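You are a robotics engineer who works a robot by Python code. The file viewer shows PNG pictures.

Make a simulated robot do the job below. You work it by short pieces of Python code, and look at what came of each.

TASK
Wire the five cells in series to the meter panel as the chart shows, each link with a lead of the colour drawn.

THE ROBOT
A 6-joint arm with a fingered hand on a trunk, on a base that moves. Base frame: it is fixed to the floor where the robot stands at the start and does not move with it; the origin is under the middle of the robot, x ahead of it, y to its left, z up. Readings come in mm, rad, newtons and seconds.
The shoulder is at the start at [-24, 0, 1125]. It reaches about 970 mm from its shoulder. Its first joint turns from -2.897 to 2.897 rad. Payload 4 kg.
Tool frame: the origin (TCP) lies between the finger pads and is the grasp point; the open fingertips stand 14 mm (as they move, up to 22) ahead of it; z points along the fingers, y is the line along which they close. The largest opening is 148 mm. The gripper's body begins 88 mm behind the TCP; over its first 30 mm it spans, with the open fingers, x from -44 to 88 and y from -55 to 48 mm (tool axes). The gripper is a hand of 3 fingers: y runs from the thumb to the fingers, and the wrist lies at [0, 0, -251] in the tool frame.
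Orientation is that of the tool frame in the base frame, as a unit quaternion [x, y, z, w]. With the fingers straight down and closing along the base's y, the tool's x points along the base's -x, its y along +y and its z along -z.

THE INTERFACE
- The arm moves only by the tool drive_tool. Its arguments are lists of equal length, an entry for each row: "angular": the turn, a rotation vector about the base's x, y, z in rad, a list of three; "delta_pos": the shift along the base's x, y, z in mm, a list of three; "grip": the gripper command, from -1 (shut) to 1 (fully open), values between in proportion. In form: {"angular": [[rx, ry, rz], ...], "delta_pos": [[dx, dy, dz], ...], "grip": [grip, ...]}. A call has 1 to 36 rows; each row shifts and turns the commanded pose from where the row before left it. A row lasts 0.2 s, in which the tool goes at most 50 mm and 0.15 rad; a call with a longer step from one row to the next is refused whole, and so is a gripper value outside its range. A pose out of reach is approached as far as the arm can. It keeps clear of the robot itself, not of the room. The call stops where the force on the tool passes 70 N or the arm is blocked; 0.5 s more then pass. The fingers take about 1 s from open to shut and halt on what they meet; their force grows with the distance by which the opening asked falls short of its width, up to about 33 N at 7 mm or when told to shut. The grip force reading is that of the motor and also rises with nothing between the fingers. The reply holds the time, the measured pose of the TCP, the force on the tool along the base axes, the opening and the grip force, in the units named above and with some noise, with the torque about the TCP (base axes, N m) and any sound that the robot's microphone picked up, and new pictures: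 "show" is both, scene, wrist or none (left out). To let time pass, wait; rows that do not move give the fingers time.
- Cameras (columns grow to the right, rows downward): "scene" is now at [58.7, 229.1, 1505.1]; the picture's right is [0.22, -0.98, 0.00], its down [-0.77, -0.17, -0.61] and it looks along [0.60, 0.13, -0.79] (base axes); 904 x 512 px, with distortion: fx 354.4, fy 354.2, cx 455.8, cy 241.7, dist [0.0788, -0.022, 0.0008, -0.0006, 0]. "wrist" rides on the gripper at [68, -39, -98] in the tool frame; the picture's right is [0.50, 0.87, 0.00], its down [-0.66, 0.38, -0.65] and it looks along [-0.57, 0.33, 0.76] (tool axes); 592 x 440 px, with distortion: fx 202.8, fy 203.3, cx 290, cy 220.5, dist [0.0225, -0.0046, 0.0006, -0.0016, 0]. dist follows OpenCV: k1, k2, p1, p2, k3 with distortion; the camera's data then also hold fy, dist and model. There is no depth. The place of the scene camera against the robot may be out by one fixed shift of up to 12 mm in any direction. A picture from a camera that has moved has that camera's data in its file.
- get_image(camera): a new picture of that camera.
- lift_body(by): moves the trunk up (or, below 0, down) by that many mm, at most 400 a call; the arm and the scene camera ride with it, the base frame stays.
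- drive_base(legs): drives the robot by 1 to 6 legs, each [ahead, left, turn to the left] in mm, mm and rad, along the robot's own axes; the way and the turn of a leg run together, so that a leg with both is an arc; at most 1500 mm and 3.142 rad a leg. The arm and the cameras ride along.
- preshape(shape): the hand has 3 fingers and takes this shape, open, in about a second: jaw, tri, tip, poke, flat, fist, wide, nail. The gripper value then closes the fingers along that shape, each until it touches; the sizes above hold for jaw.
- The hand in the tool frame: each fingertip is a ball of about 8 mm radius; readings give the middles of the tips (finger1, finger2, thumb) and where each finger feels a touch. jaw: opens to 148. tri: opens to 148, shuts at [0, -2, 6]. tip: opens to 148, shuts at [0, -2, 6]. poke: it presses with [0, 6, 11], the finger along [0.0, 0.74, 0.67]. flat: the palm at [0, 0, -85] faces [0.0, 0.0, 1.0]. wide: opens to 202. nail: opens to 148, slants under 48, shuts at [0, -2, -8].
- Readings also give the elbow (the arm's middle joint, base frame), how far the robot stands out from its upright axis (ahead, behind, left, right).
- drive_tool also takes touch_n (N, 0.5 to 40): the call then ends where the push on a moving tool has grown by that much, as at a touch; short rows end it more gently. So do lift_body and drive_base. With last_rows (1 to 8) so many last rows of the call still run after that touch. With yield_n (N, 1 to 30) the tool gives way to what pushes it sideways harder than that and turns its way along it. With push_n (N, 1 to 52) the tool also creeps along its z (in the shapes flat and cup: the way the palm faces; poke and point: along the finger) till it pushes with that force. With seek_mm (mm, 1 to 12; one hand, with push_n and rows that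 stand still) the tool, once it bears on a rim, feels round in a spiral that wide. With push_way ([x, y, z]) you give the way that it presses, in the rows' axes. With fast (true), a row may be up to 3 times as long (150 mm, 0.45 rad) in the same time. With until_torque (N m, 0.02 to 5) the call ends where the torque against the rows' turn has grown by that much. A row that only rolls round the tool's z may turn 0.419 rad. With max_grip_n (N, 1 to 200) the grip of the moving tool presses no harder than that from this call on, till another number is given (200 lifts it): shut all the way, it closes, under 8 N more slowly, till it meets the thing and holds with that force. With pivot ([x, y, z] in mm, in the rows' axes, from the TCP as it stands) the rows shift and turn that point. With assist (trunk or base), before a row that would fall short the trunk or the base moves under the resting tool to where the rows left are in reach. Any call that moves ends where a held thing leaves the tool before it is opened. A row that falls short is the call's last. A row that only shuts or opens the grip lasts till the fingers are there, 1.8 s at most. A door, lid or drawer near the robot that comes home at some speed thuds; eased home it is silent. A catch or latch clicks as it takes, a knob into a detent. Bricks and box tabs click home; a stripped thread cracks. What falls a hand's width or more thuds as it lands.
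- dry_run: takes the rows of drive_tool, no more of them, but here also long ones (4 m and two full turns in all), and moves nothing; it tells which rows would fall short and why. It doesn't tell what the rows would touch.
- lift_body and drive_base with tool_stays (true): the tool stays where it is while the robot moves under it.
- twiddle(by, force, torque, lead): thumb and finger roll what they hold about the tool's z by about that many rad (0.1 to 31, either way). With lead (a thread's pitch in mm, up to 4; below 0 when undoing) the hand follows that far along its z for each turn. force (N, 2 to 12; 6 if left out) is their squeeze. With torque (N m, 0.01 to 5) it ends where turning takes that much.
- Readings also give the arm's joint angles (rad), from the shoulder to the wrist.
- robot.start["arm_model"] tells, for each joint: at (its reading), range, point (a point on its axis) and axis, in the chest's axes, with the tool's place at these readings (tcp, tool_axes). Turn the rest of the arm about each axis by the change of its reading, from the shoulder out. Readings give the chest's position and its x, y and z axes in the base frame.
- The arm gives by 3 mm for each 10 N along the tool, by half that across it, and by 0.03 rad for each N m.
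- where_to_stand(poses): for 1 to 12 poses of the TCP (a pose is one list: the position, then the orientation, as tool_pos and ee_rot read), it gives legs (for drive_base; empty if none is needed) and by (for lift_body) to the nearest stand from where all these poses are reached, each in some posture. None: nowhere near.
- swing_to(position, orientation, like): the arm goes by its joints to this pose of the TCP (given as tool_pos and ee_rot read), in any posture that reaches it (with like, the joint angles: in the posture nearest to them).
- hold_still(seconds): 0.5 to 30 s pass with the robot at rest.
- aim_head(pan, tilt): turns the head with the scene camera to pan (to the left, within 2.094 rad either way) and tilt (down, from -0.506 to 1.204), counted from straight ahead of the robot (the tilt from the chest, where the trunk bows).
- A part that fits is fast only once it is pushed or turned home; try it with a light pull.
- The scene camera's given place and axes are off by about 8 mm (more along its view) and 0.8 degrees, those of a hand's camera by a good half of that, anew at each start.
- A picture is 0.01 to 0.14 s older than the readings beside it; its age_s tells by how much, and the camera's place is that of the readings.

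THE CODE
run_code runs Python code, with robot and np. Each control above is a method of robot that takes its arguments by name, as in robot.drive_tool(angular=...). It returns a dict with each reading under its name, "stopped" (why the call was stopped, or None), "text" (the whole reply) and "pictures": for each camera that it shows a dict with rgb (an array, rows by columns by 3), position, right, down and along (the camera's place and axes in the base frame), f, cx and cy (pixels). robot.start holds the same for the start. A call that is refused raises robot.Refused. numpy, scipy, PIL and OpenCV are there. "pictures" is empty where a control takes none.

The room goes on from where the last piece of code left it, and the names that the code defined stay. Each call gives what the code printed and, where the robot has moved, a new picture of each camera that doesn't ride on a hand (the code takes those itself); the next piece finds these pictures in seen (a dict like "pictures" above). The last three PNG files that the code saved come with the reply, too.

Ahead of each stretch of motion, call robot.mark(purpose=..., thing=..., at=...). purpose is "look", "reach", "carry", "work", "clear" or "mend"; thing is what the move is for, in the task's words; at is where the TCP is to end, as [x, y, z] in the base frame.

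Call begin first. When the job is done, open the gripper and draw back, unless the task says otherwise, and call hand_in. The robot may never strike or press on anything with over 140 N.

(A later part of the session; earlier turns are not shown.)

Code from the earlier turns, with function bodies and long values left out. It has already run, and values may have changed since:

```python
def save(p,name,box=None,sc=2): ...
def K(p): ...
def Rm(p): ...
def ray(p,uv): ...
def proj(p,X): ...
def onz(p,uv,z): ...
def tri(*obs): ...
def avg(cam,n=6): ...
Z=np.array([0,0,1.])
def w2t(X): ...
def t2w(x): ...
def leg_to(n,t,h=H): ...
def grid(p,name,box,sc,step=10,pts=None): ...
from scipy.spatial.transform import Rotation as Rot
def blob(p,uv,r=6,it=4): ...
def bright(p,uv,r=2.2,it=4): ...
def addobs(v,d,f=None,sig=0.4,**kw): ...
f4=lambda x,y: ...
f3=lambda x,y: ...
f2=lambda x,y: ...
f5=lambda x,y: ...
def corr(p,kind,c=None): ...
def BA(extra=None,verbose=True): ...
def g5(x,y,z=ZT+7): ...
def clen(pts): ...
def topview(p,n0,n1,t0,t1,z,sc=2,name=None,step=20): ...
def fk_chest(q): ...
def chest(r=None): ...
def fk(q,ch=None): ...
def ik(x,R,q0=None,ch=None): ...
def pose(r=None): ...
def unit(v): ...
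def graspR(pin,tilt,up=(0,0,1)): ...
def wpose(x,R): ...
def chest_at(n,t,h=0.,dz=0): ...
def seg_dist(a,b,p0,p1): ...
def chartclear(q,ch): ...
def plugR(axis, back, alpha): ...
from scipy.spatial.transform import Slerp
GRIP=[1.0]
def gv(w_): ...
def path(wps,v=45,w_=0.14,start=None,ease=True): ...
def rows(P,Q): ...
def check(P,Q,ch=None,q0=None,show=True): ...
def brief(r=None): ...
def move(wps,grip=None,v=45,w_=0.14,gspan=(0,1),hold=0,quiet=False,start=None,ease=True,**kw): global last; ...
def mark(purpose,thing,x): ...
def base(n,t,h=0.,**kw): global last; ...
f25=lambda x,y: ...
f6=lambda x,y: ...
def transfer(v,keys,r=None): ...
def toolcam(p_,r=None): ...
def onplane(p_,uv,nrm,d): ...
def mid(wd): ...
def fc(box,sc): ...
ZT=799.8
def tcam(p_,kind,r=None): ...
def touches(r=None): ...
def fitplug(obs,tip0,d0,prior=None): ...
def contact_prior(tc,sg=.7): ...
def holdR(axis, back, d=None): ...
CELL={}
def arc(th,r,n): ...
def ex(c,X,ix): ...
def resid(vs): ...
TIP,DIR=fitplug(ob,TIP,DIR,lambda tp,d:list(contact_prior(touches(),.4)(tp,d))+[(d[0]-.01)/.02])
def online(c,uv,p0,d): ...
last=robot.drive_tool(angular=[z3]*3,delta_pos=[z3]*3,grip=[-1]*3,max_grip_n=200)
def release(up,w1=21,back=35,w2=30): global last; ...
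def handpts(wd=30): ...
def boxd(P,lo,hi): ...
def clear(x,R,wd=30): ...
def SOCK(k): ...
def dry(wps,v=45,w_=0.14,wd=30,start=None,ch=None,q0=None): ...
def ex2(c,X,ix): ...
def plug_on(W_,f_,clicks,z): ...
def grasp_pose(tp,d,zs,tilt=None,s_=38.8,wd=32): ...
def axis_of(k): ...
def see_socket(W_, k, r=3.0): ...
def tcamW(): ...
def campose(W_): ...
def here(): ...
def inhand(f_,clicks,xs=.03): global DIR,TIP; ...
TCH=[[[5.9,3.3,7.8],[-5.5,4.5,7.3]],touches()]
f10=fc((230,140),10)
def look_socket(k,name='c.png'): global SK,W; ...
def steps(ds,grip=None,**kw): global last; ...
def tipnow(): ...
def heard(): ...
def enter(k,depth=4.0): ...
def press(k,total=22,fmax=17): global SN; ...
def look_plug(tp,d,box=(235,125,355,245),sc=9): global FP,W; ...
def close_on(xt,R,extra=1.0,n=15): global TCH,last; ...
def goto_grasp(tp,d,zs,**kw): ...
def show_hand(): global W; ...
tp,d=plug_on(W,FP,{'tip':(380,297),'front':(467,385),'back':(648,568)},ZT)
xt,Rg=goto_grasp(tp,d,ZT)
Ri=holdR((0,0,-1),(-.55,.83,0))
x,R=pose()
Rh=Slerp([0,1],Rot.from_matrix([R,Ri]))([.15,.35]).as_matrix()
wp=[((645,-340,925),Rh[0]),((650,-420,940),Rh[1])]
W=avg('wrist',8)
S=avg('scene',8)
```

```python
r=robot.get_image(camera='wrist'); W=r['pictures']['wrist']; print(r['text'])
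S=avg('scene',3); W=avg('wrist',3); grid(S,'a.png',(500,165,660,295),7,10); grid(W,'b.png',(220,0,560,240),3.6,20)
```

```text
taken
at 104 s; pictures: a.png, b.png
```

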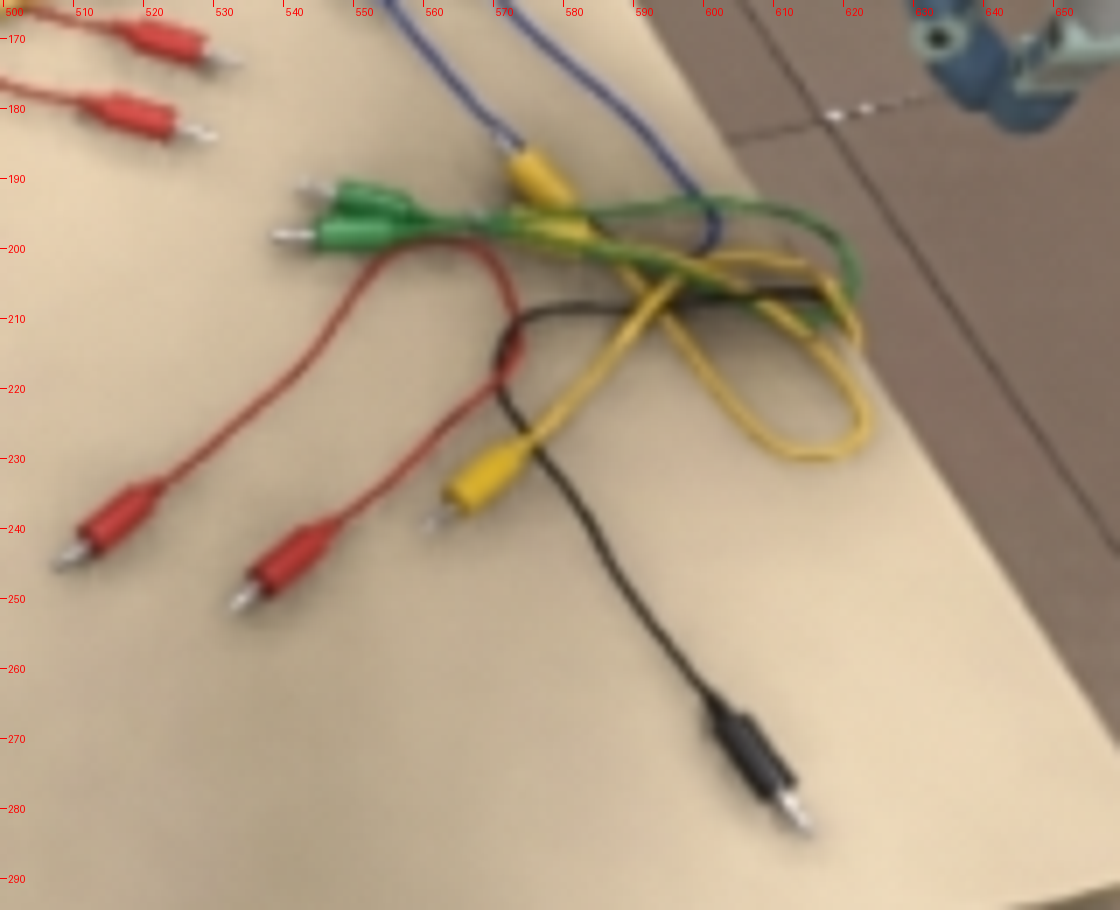

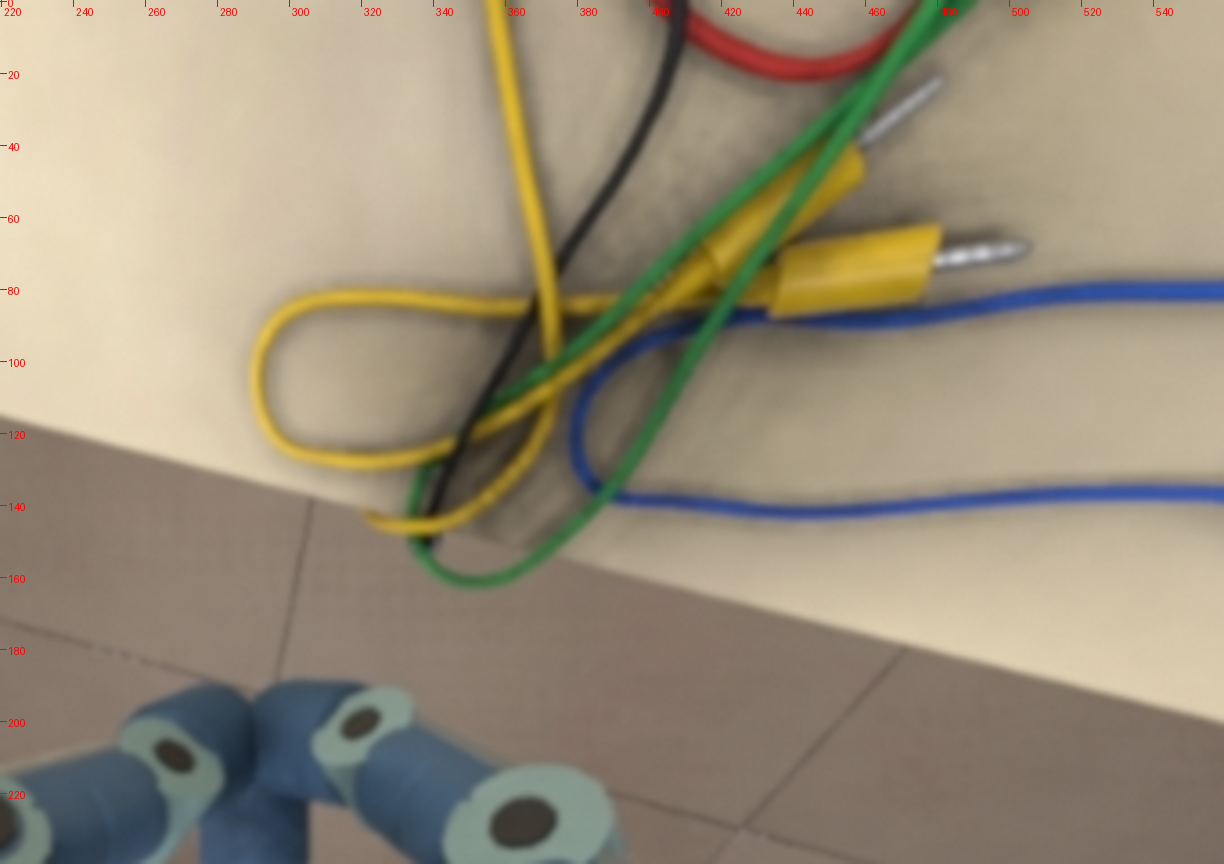

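```python
TILT=np.radians(52)
CS=corr(S,'s'); f7_=fc((500,165),7)
a=w2t(onz(CS,f7_(427,527),806.3));b=w2t(onz(CS,f7_(527,447),806.3)); d0=unit(a-b); tp0=a; print(a,b,d0)
xt,Rg=grasp_pose(tp0,d0,ZT,wd=26); xl=xt-36*Rg[:,2]+[0,0,16]
x,R=pose(); wp=[(xl,Rg)]
o=dry(wp+[(xt,Rg)],v=30)
```

```text
[ 613.32 -252.76  806.3 ] [ 634.63 -297.56  806.3 ] [-0.43  0.9   0.  ]
rows 11 ikerr 0.0 maxdq 0.13 chart fore/hand 360 345 q min [0.51, 0.78, 0.76, -0.14, 1.21, -0.07] max [0.59, 1.25, 1.23, 0.49, 1.83, 0.42] end [0.57, 1.25, 0.91, 0.49, 1.71, 0.38]
{'panel': (326, 15, 11), 'chart': (256, 11, 11), 'table': (-1, 0, 11), 'lids': (319, 15, 11), 'plugs': (694, 11, 11)}
every row is in reach
at 104 s; pictures: scene
```

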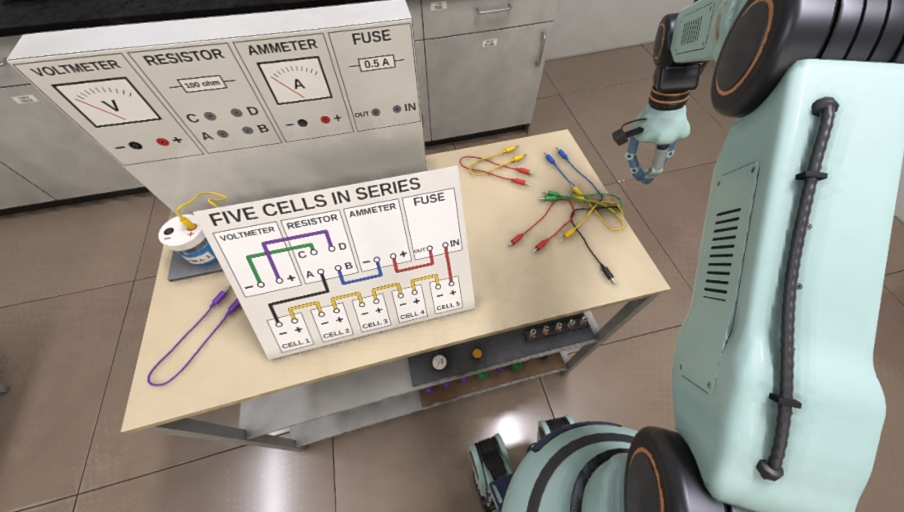

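```python
mark('mend','second yellow lead, plug on the table',xt)
move(wp,v=30,grip=gv(26),quiet=True)
look_plug(tp0,d0,(215,110,395,290),6); save(W,'b.png',None,2)
```

```text
pred {'tip': [460.0, 295.0], 'front': [515.0, 361.0], 'back': [618.0, 483.0], 'rel': [660.0, 533.0]}
at 106 s; pictures: scene, c.png, b.png
```

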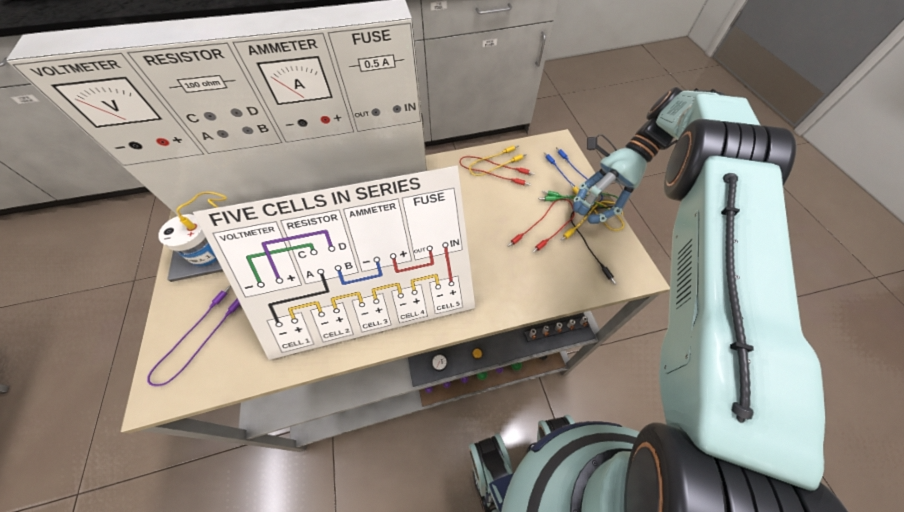

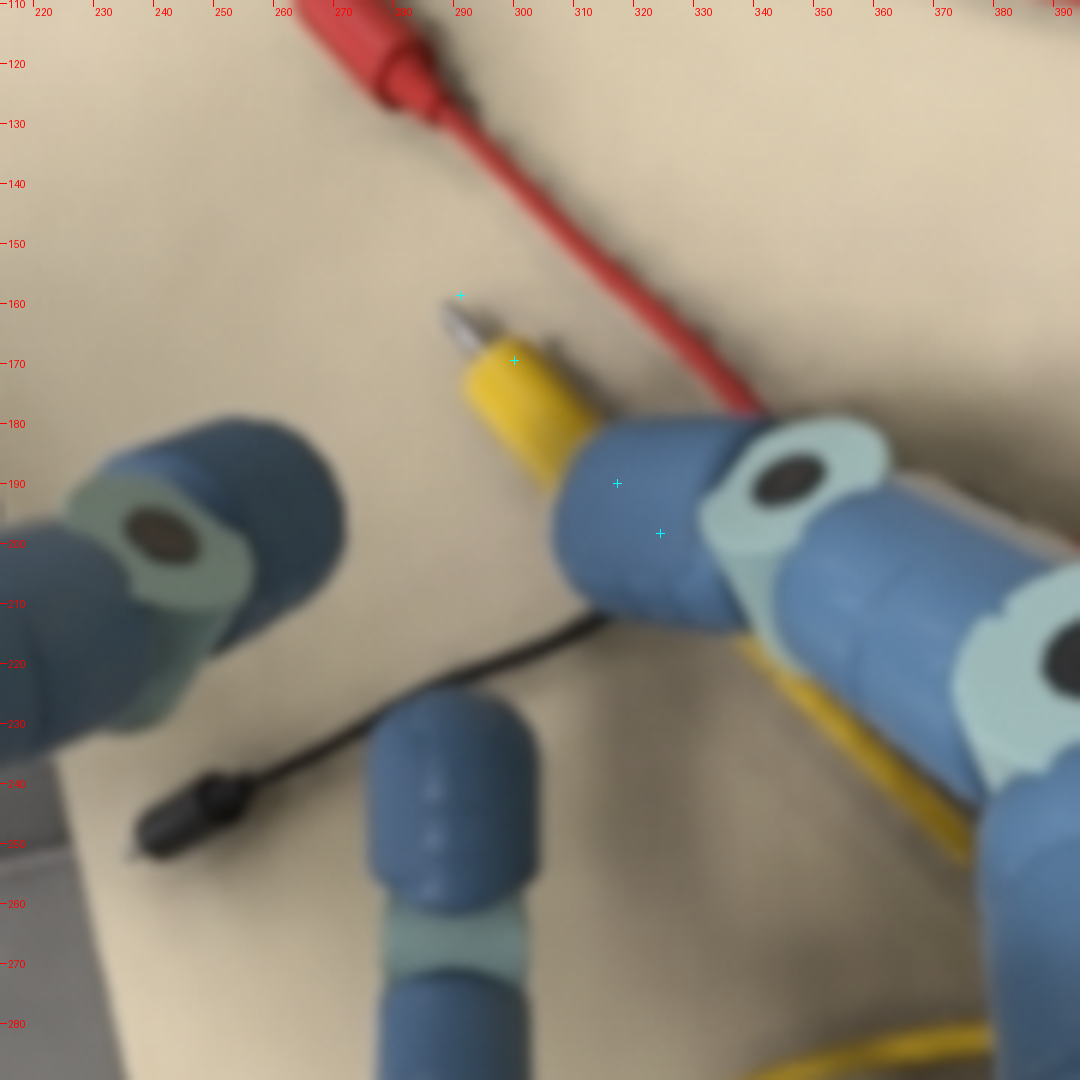

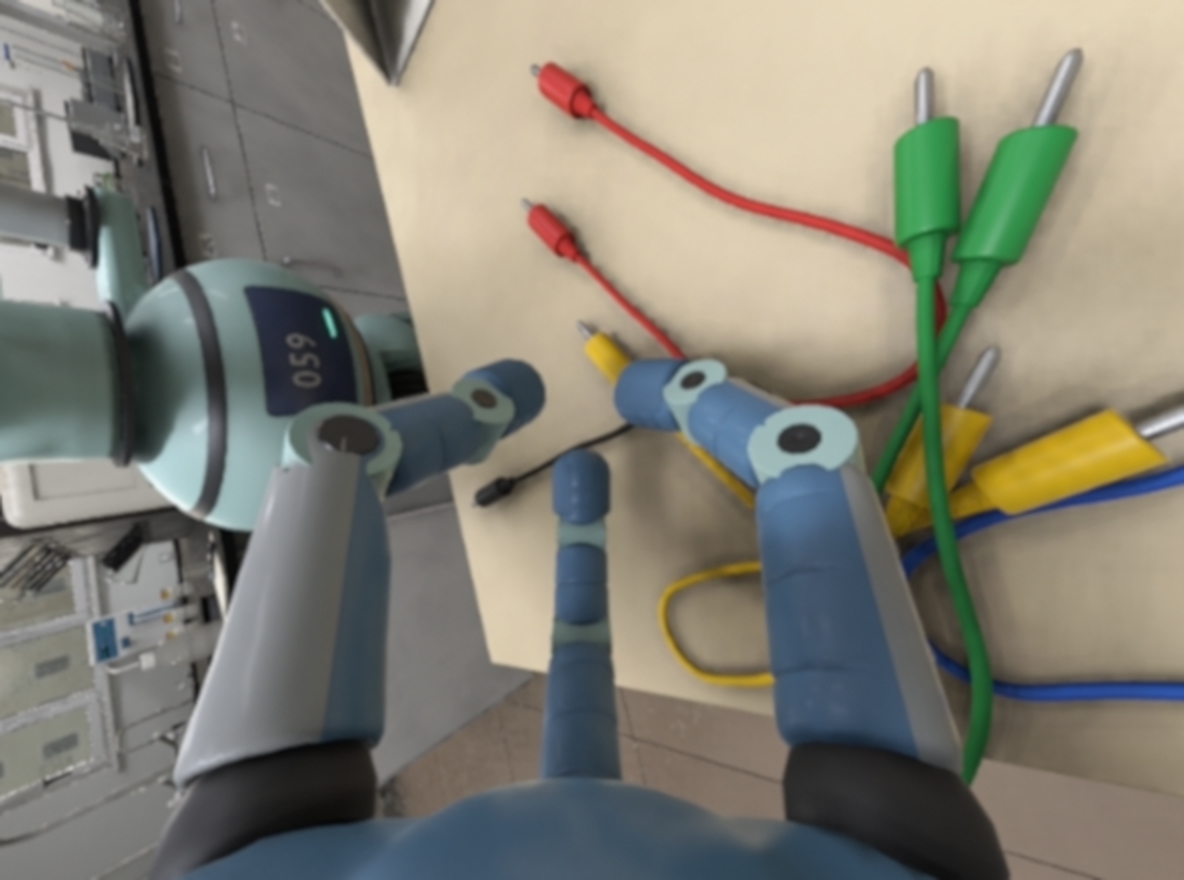

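```python
tp,d=plug_on(W,FP,{'tip':(443,303),'front':(497,365)},ZT); d=unit(d+2*d0); tp=tp
c=corr(W,'w'); nrm=np.cross(Z,d)
for nm,a in (('red',(690,345)),('red',(755,410)),('black',(600,622)),('black',(470,675)),('black',(390,715))):
    X=w2t(onz(c,FP(*a),ZT+1.8)); print(nm,'s %.1f lat %.1f'%((tp-X)@d,(X-tp)@nrm))
xt,Rg=goto_grasp(tp,d,ZT,wd=26,s_=37.5)
look_plug(tp,d,(235,140,355,260),8)
```

```text
plug tip [ 609.52 -252.    806.2 ] dir [-0.45  0.89  0.  ] scale 0.99
red s 37.6 lat -22.1
red s 51.4 lat -22.4
black s 53.8 lat 16.4
black s 41.9 lat 42.1
black s 34.0 lat 61.8
pred {'tip': [339.0, 331.0], 'front': [426.0, 445.0], 'back': [592.0, 665.0], 'rel': [662.0, 756.0]}
at 107 s; pictures: scene, c.png
```

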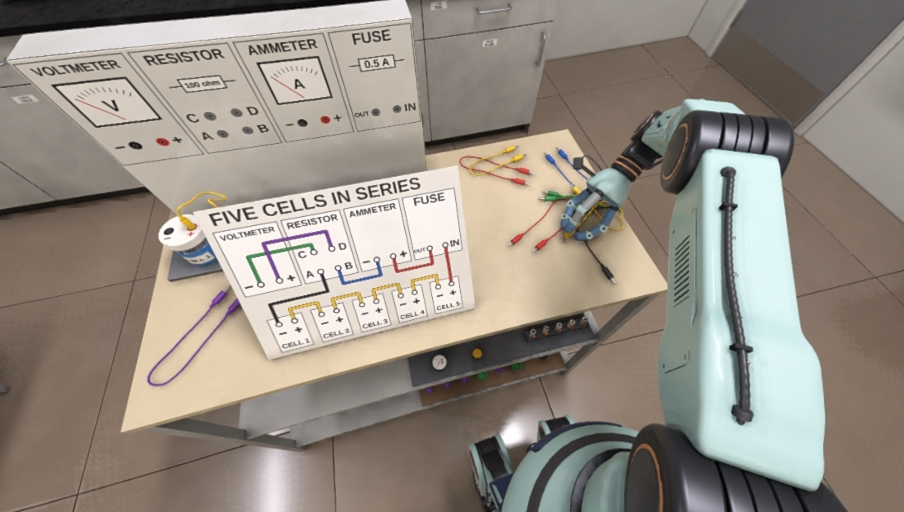

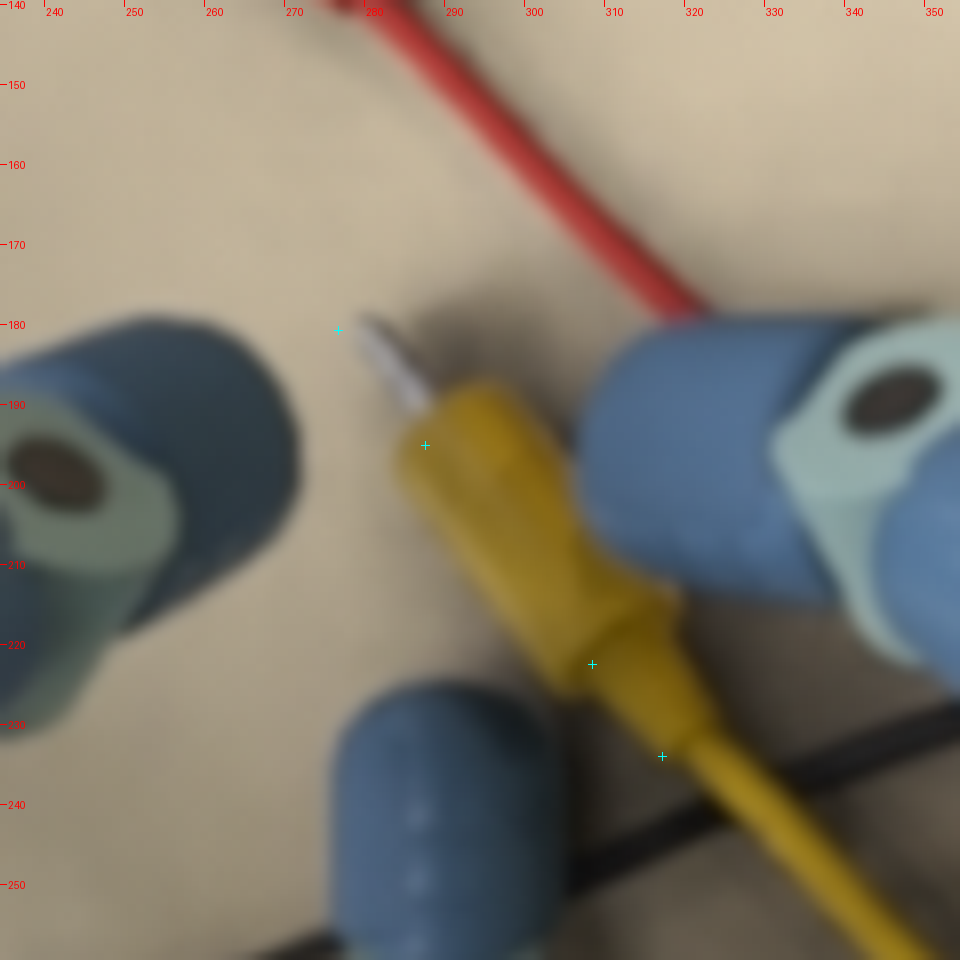

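```python
tp,d=plug_on(W,FP,{'tip':(362,320),'front':(449,426),'back':(622,646),'rel':(697,738)},ZT)
xt,_=grasp_pose(tp,d,ZT,wd=26,s_=37.5)
x,_=here(); e=xt-x; print(e)
k=4; steps([np.array([e[0]*(i==0),e[1]*(i==0),(e[2]-1.5)/k*(i>0)]) for i in range(k+1)],touch_n=3); print('down',here()[0]-xt,w2t(last['force']),touches(),last['fingertips'])
dd=(Rg@np.array([0,4.2,0])+[0,0,-.5])/3
steps([dd]*3+[0*dd]*2,grip=[gv(20),gv(14),gv(9),gv(6),gv(6)],max_grip_n=200); brief()
W=avg('wrist',3); grid(W,'c.png',(230,140,330,240),10,10)
```

```text
plug tip [ 612.6  -251.82  806.2 ] dir [-0.45  0.89 -0.  ] scale 0.99
[-0.    0.35 -3.69]
down [-2.89 -0.94 -0.13] [0.64 0.67 3.7 ] [None, None, None] [[18.1, 8.6, 5.9], [-18.2, 10.8, 5.3], [-0.1, -20.7, 6.1]]
t=110.6 x [ 628.11 -285.58  816.5 ] z [-0.342, 0.707, -0.618] y [0.271, -0.556, -0.786] F [-0.64 -0.67  0.5 ] w 13.6 gf 33.1 tips [[9.8, 1.2, 2.7], [-10.2, 0.5, 3.2], [0.0, -2.5, -0.3]] stop None
  | mean force: [0.92, -0.29, 1.56]
  | touch: [[5.6, 3.1, 9.0], [-6.6, 3.1, 8.8], [0.5, -1.3, 5.4]]
  | joints allow a turn about the tool's z of: [2.618, -3.316]
  | stops so far: 1
at 111 s; pictures: scene, c.png
```

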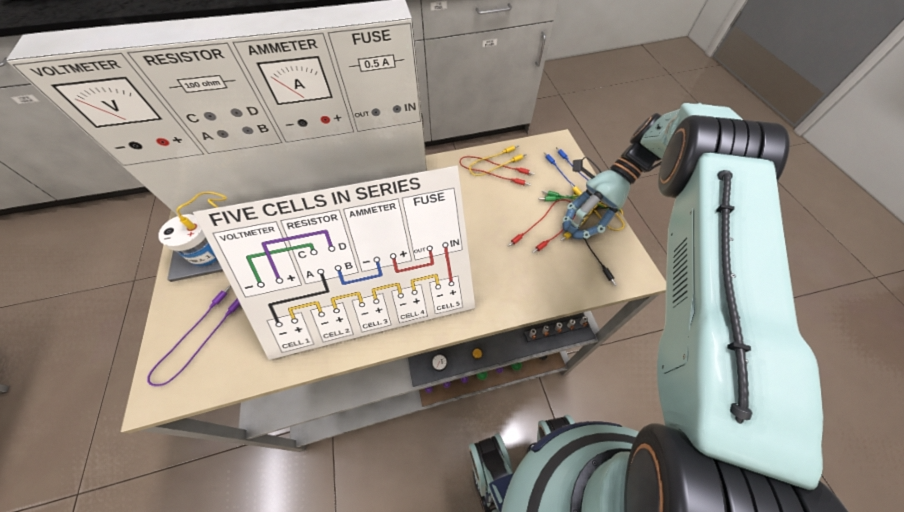

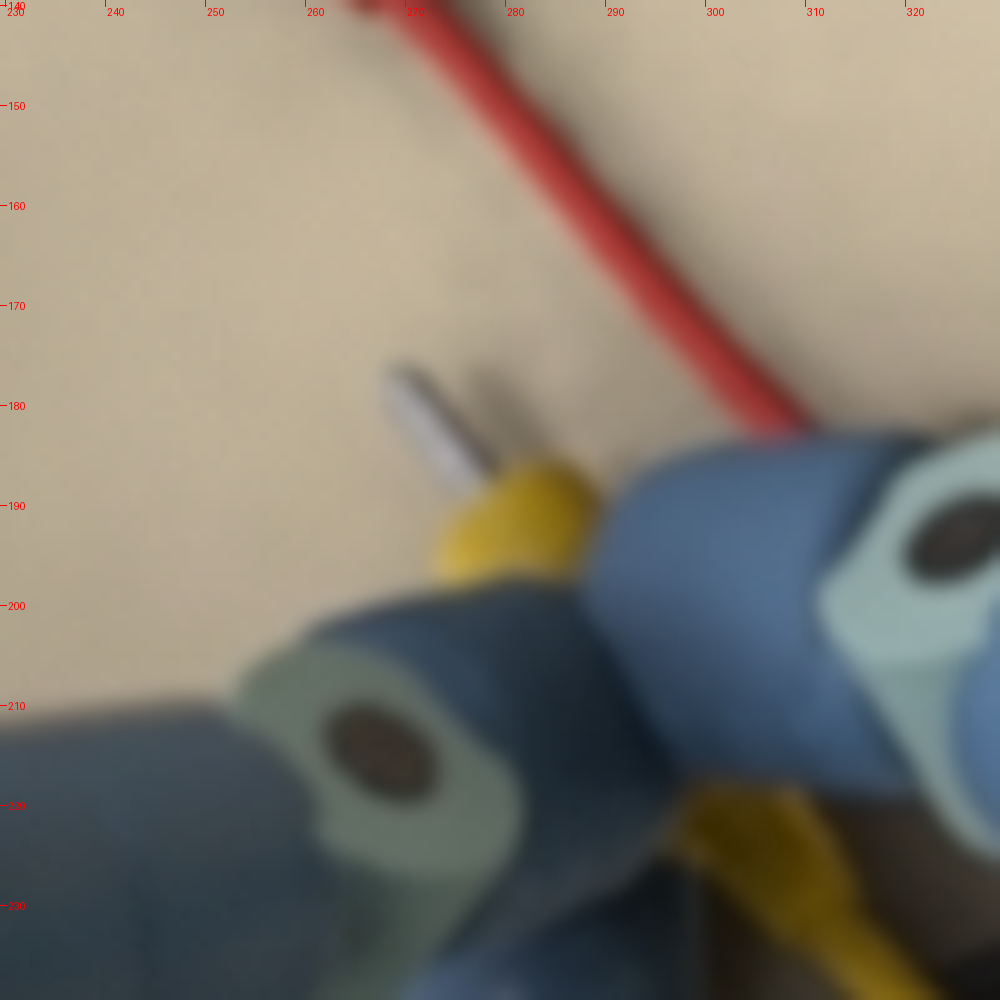

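```python
steps([[0,0,0]]*2,grip=-1.,max_grip_n=11); brief()
x,R=pose(); mark('mend','second yellow lead, hanging end back onto the table',x+[0,0,25]+d*135)
move([(x+[0,0,10]+d*6,R)],v=8,quiet=True); print(touches(),last['fingertips'],last['gripper_force'])
W=avg('wrist',2); grid(W,'c.png',(230,140,330,240),10,10)
```

```text
t=111.9 x [ 628.02 -285.53  816.8 ] z [-0.342, 0.707, -0.618] y [0.271, -0.556, -0.786] F [-0.02 -0.81  2.1 ] w 11.1 gf 12.1 tips [[10.0, 1.3, 3.9], [-10.7, 1.3, 4.1], [-0.1, -4.1, 1.0]] stop None
  | mean force: [0.46, -0.53, 1.52]
  | touch: [[5.8, 2.5, 7.2], [-6.1, 2.7, 6.9], -]
  | joints allow a turn about the tool's z of: [2.618, -3.316]
  | stops so far: 1
[[5.8, 2.3, 8.0], [-5.7, 2.0, 8.2], None] [[10.4, 1.0, 5.0], [-9.5, 2.1, 4.5], [0.4, -4.4, 1.7]] 10.8
at 113 s; pictures: scene, c.png
```

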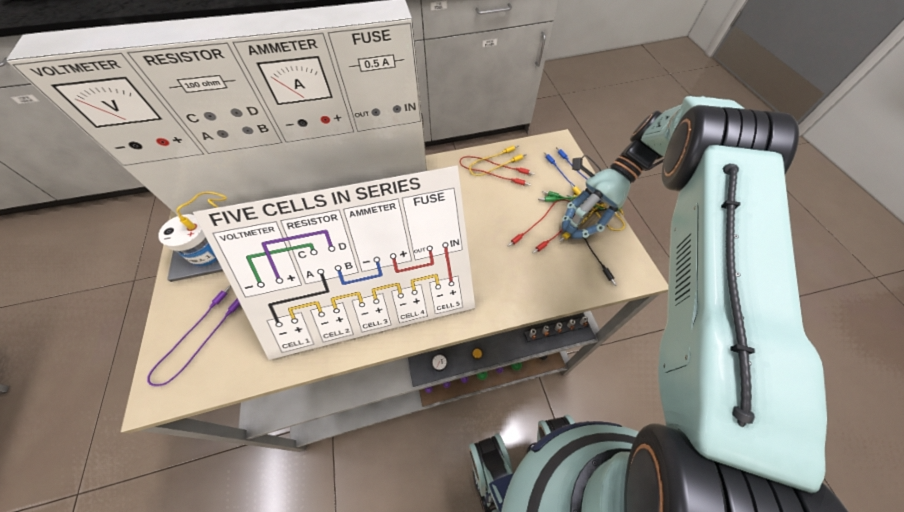

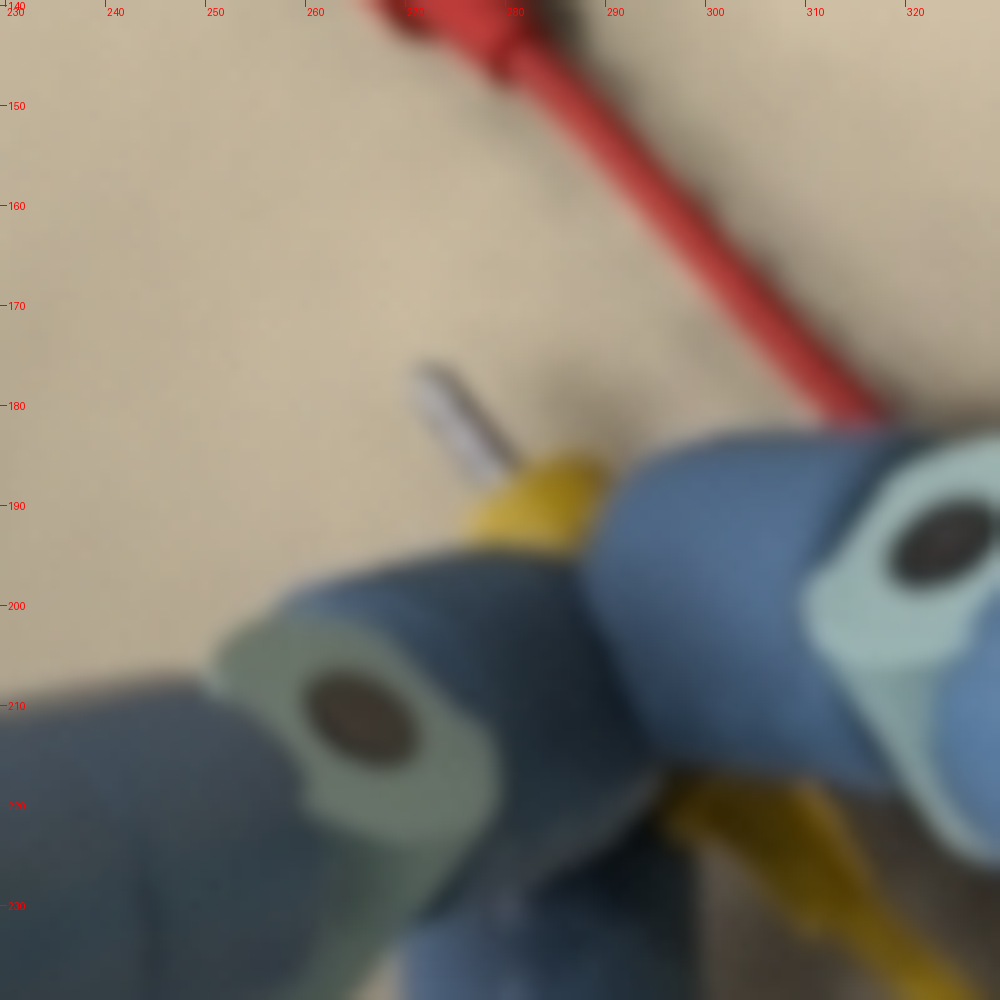

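```python
TCH=[touches()]; inhand(f10,{'tip':(425,372),'front':(530,505),'rel':(838,915)})
x,R=pose()
move([(x+[0,0,15]+d*40,R),(x+[0,0,22]+d*150+[15,0,0],R)],v=18)
S=avg('scene',2); W=avg('wrist',2); grid(S,'a.png',(470,150,660,300),6,10); grid(W,'c.png',(230,140,330,240),8,10)
```

```text
tip [ -0.17 -14.48  36.89] dir [-0.016, -0.598, 0.801] alpha 36.7 res [-0.2 -0.6  0.4  1.1 -0.4 -0.  -0.   0.2  1.3 -0.5] sd [0.5 0.4 0.8]
t=117.8 x [ 571.18 -146.59  846.  ] z [-0.342, 0.71, -0.615] y [0.271, -0.552, -0.788] F [ 0.6  -0.36 -0.1 ] w 8.4 gf 11.3 tips [[9.3, 2.3, 5.2], [-9.5, 2.1, 4.5], [0.4, -4.4, 1.7]] stop None
  | touch: [[4.1, 1.5, 8.0], [-5.5, 2.0, 9.1], -]
  | joints allow a turn about the tool's z of: [2.618, -3.316]
  | stops so far: 1
at 118 s; pictures: scene, a.png, c.png
```

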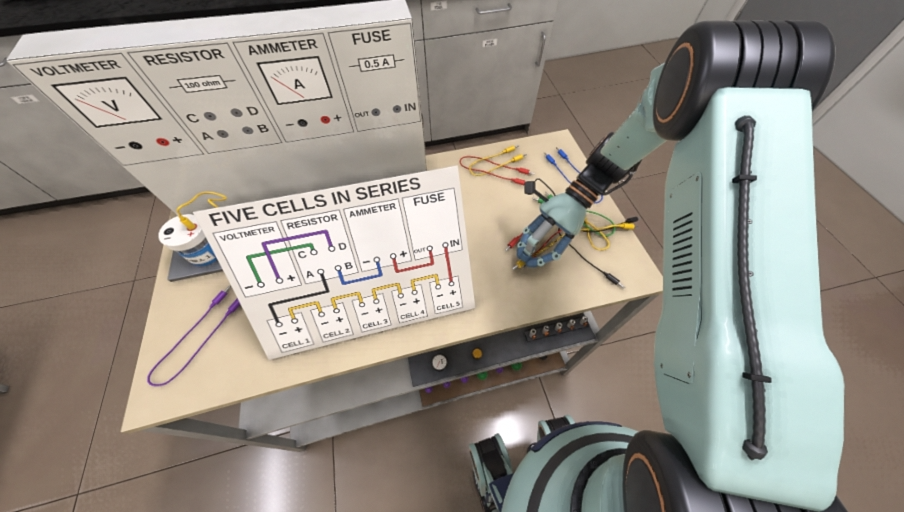

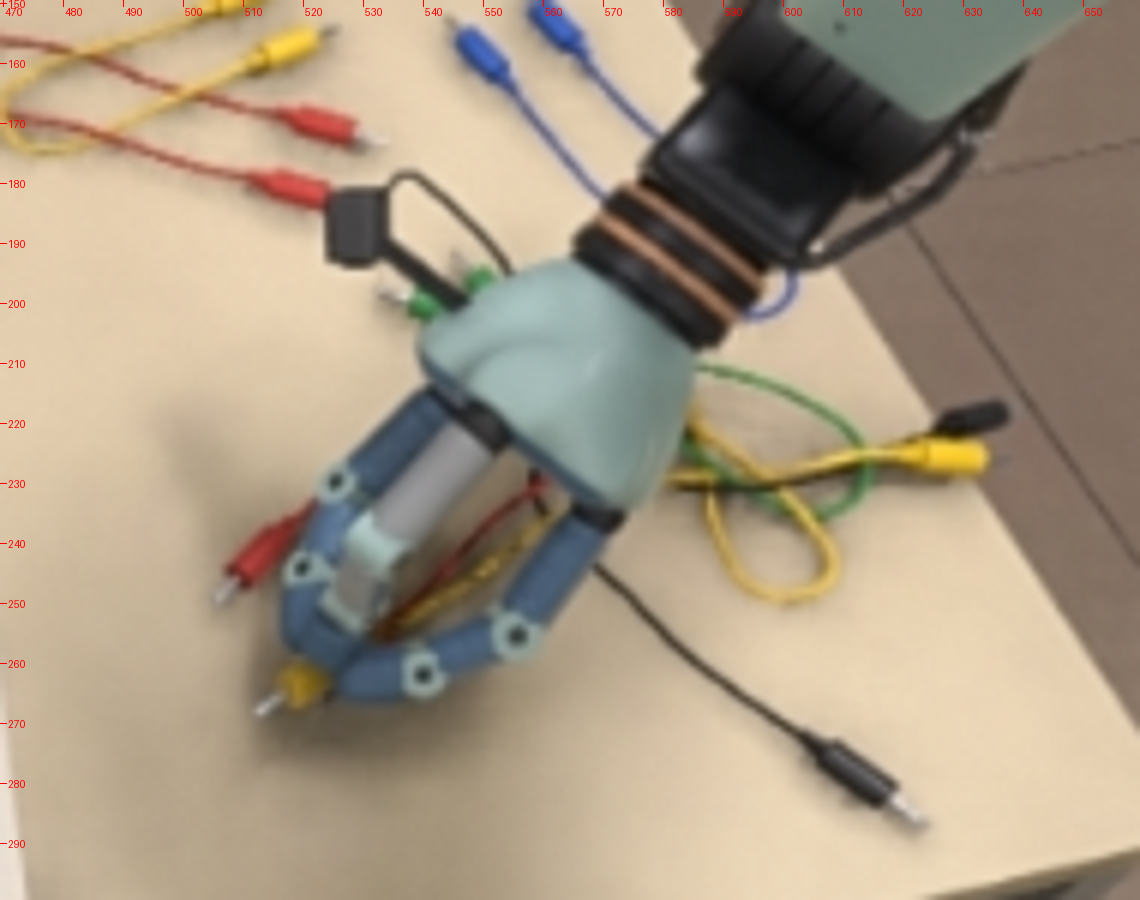

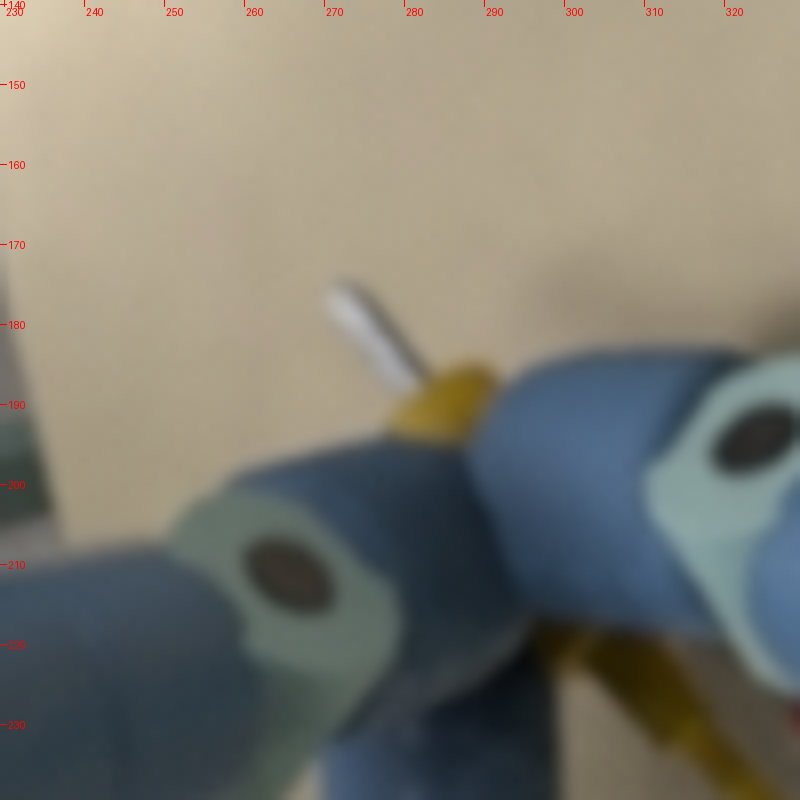

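```python
x,R=pose()
move([(x+[-22,45,-12],R),(np.array([x[0]-36,x[1]+72,820]),R)],v=22)
S=avg('scene',2); W=avg('wrist',2); grid(S,'a.png',(450,150,660,310),5.5,10); grid(W,'c.png',(230,140,330,240),8,10)
```

```text
t=121.8 x [534.72 -74.35 820.5 ] z [-0.342, 0.71, -0.615] y [0.271, -0.552, -0.788] F [0.95 0.6  0.  ] w 0.0 gf 10.7 tips [[6.6, 3.3, 6.3], [-7.2, 4.2, 7.1], [-0.2, -6.3, 6.2]] stop None
  | joints allow a turn about the tool's z of: [2.793, -3.142]
  | stops so far: 1
at 122 s; pictures: scene, a.png, c.png
```

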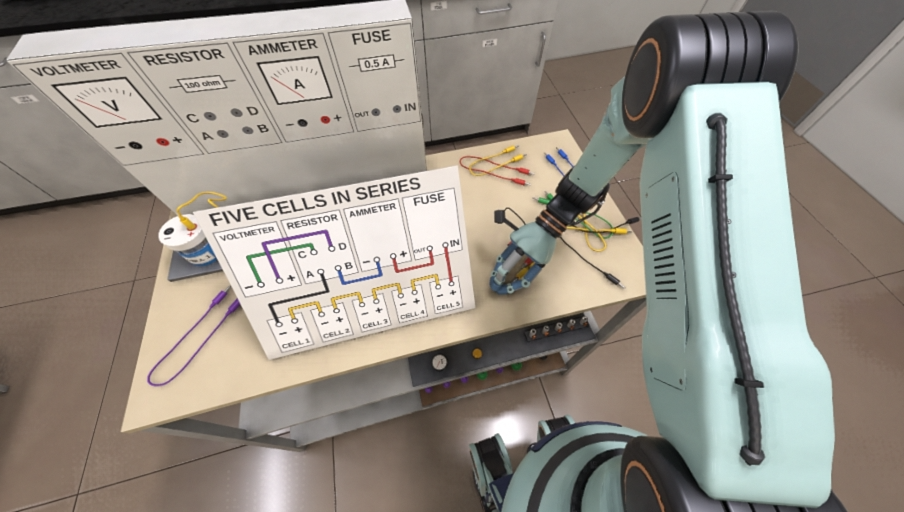

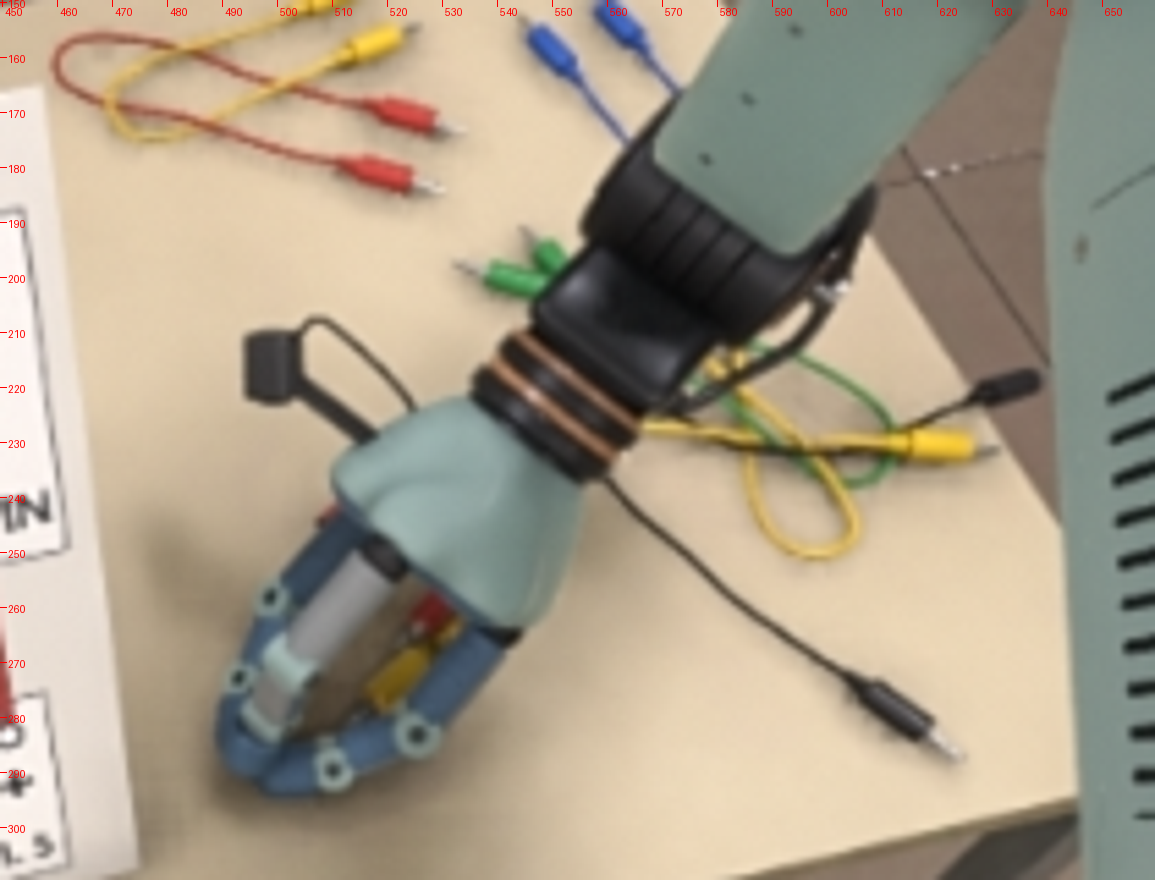

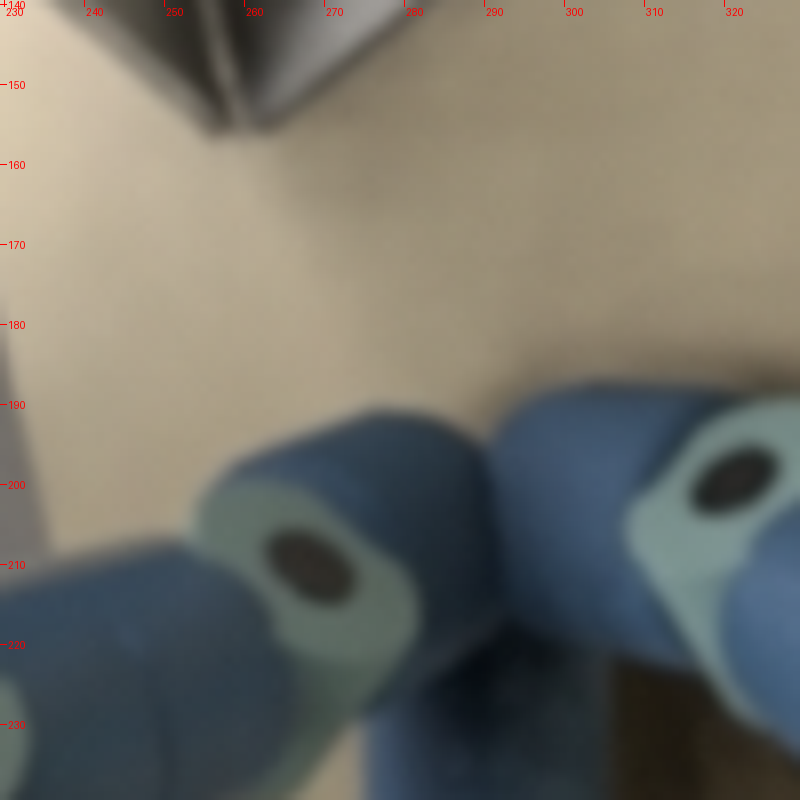

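```python
x,R=pose(); Rg=graspR(d,np.radians(30))
wp=[(x+[8,-15,35],R),((600,-200,900),Rg)]
mark('mend','second yellow lead, plug on the table',(600,-200,900))
move(wp,v=30,quiet=True)
last=robot.preshape(shape='nail'); GRIP[0]=1.0; brief()
steps([[0,0,0]],grip=gv(26),max_grip_n=8); brief()
W=avg('wrist',4);WN=W; save(W,'c.png',(120,100,470,330),4); S=avg('scene',4); grid(S,'a.png',(470,150,660,300),6,10)
```

```text
t=125.1 x [ 601.58 -198.32  899.6 ] z [-0.223, 0.448, -0.866] y [0.386, -0.775, -0.501] F [0.41 0.1  0.4 ] w 138.8 gf 0.0 tips [[66.5, 37.7, 8.5], [-63.0, 36.5, 8.8], [0.2, -76.9, 8.1]] stop None
  | stops so far: 1
t=127.8 x [ 601.58 -198.32  899.6 ] z [-0.223, 0.448, -0.866] y [0.386, -0.775, -0.501] F [-0.31  0.07 -0.4 ] w 26.4 gf 0.1 tips [[17.7, 9.6, -9.0], [-17.3, 10.3, -7.5], [-0.3, -20.8, -8.7]] stop None
  | mean force: [-0.04, 0.11, 0.17]
  | joints allow a turn about the tool's z of: [2.443, -3.316]
  | stops so far: 1
at 128 s; pictures: scene, c.png, a.png
```

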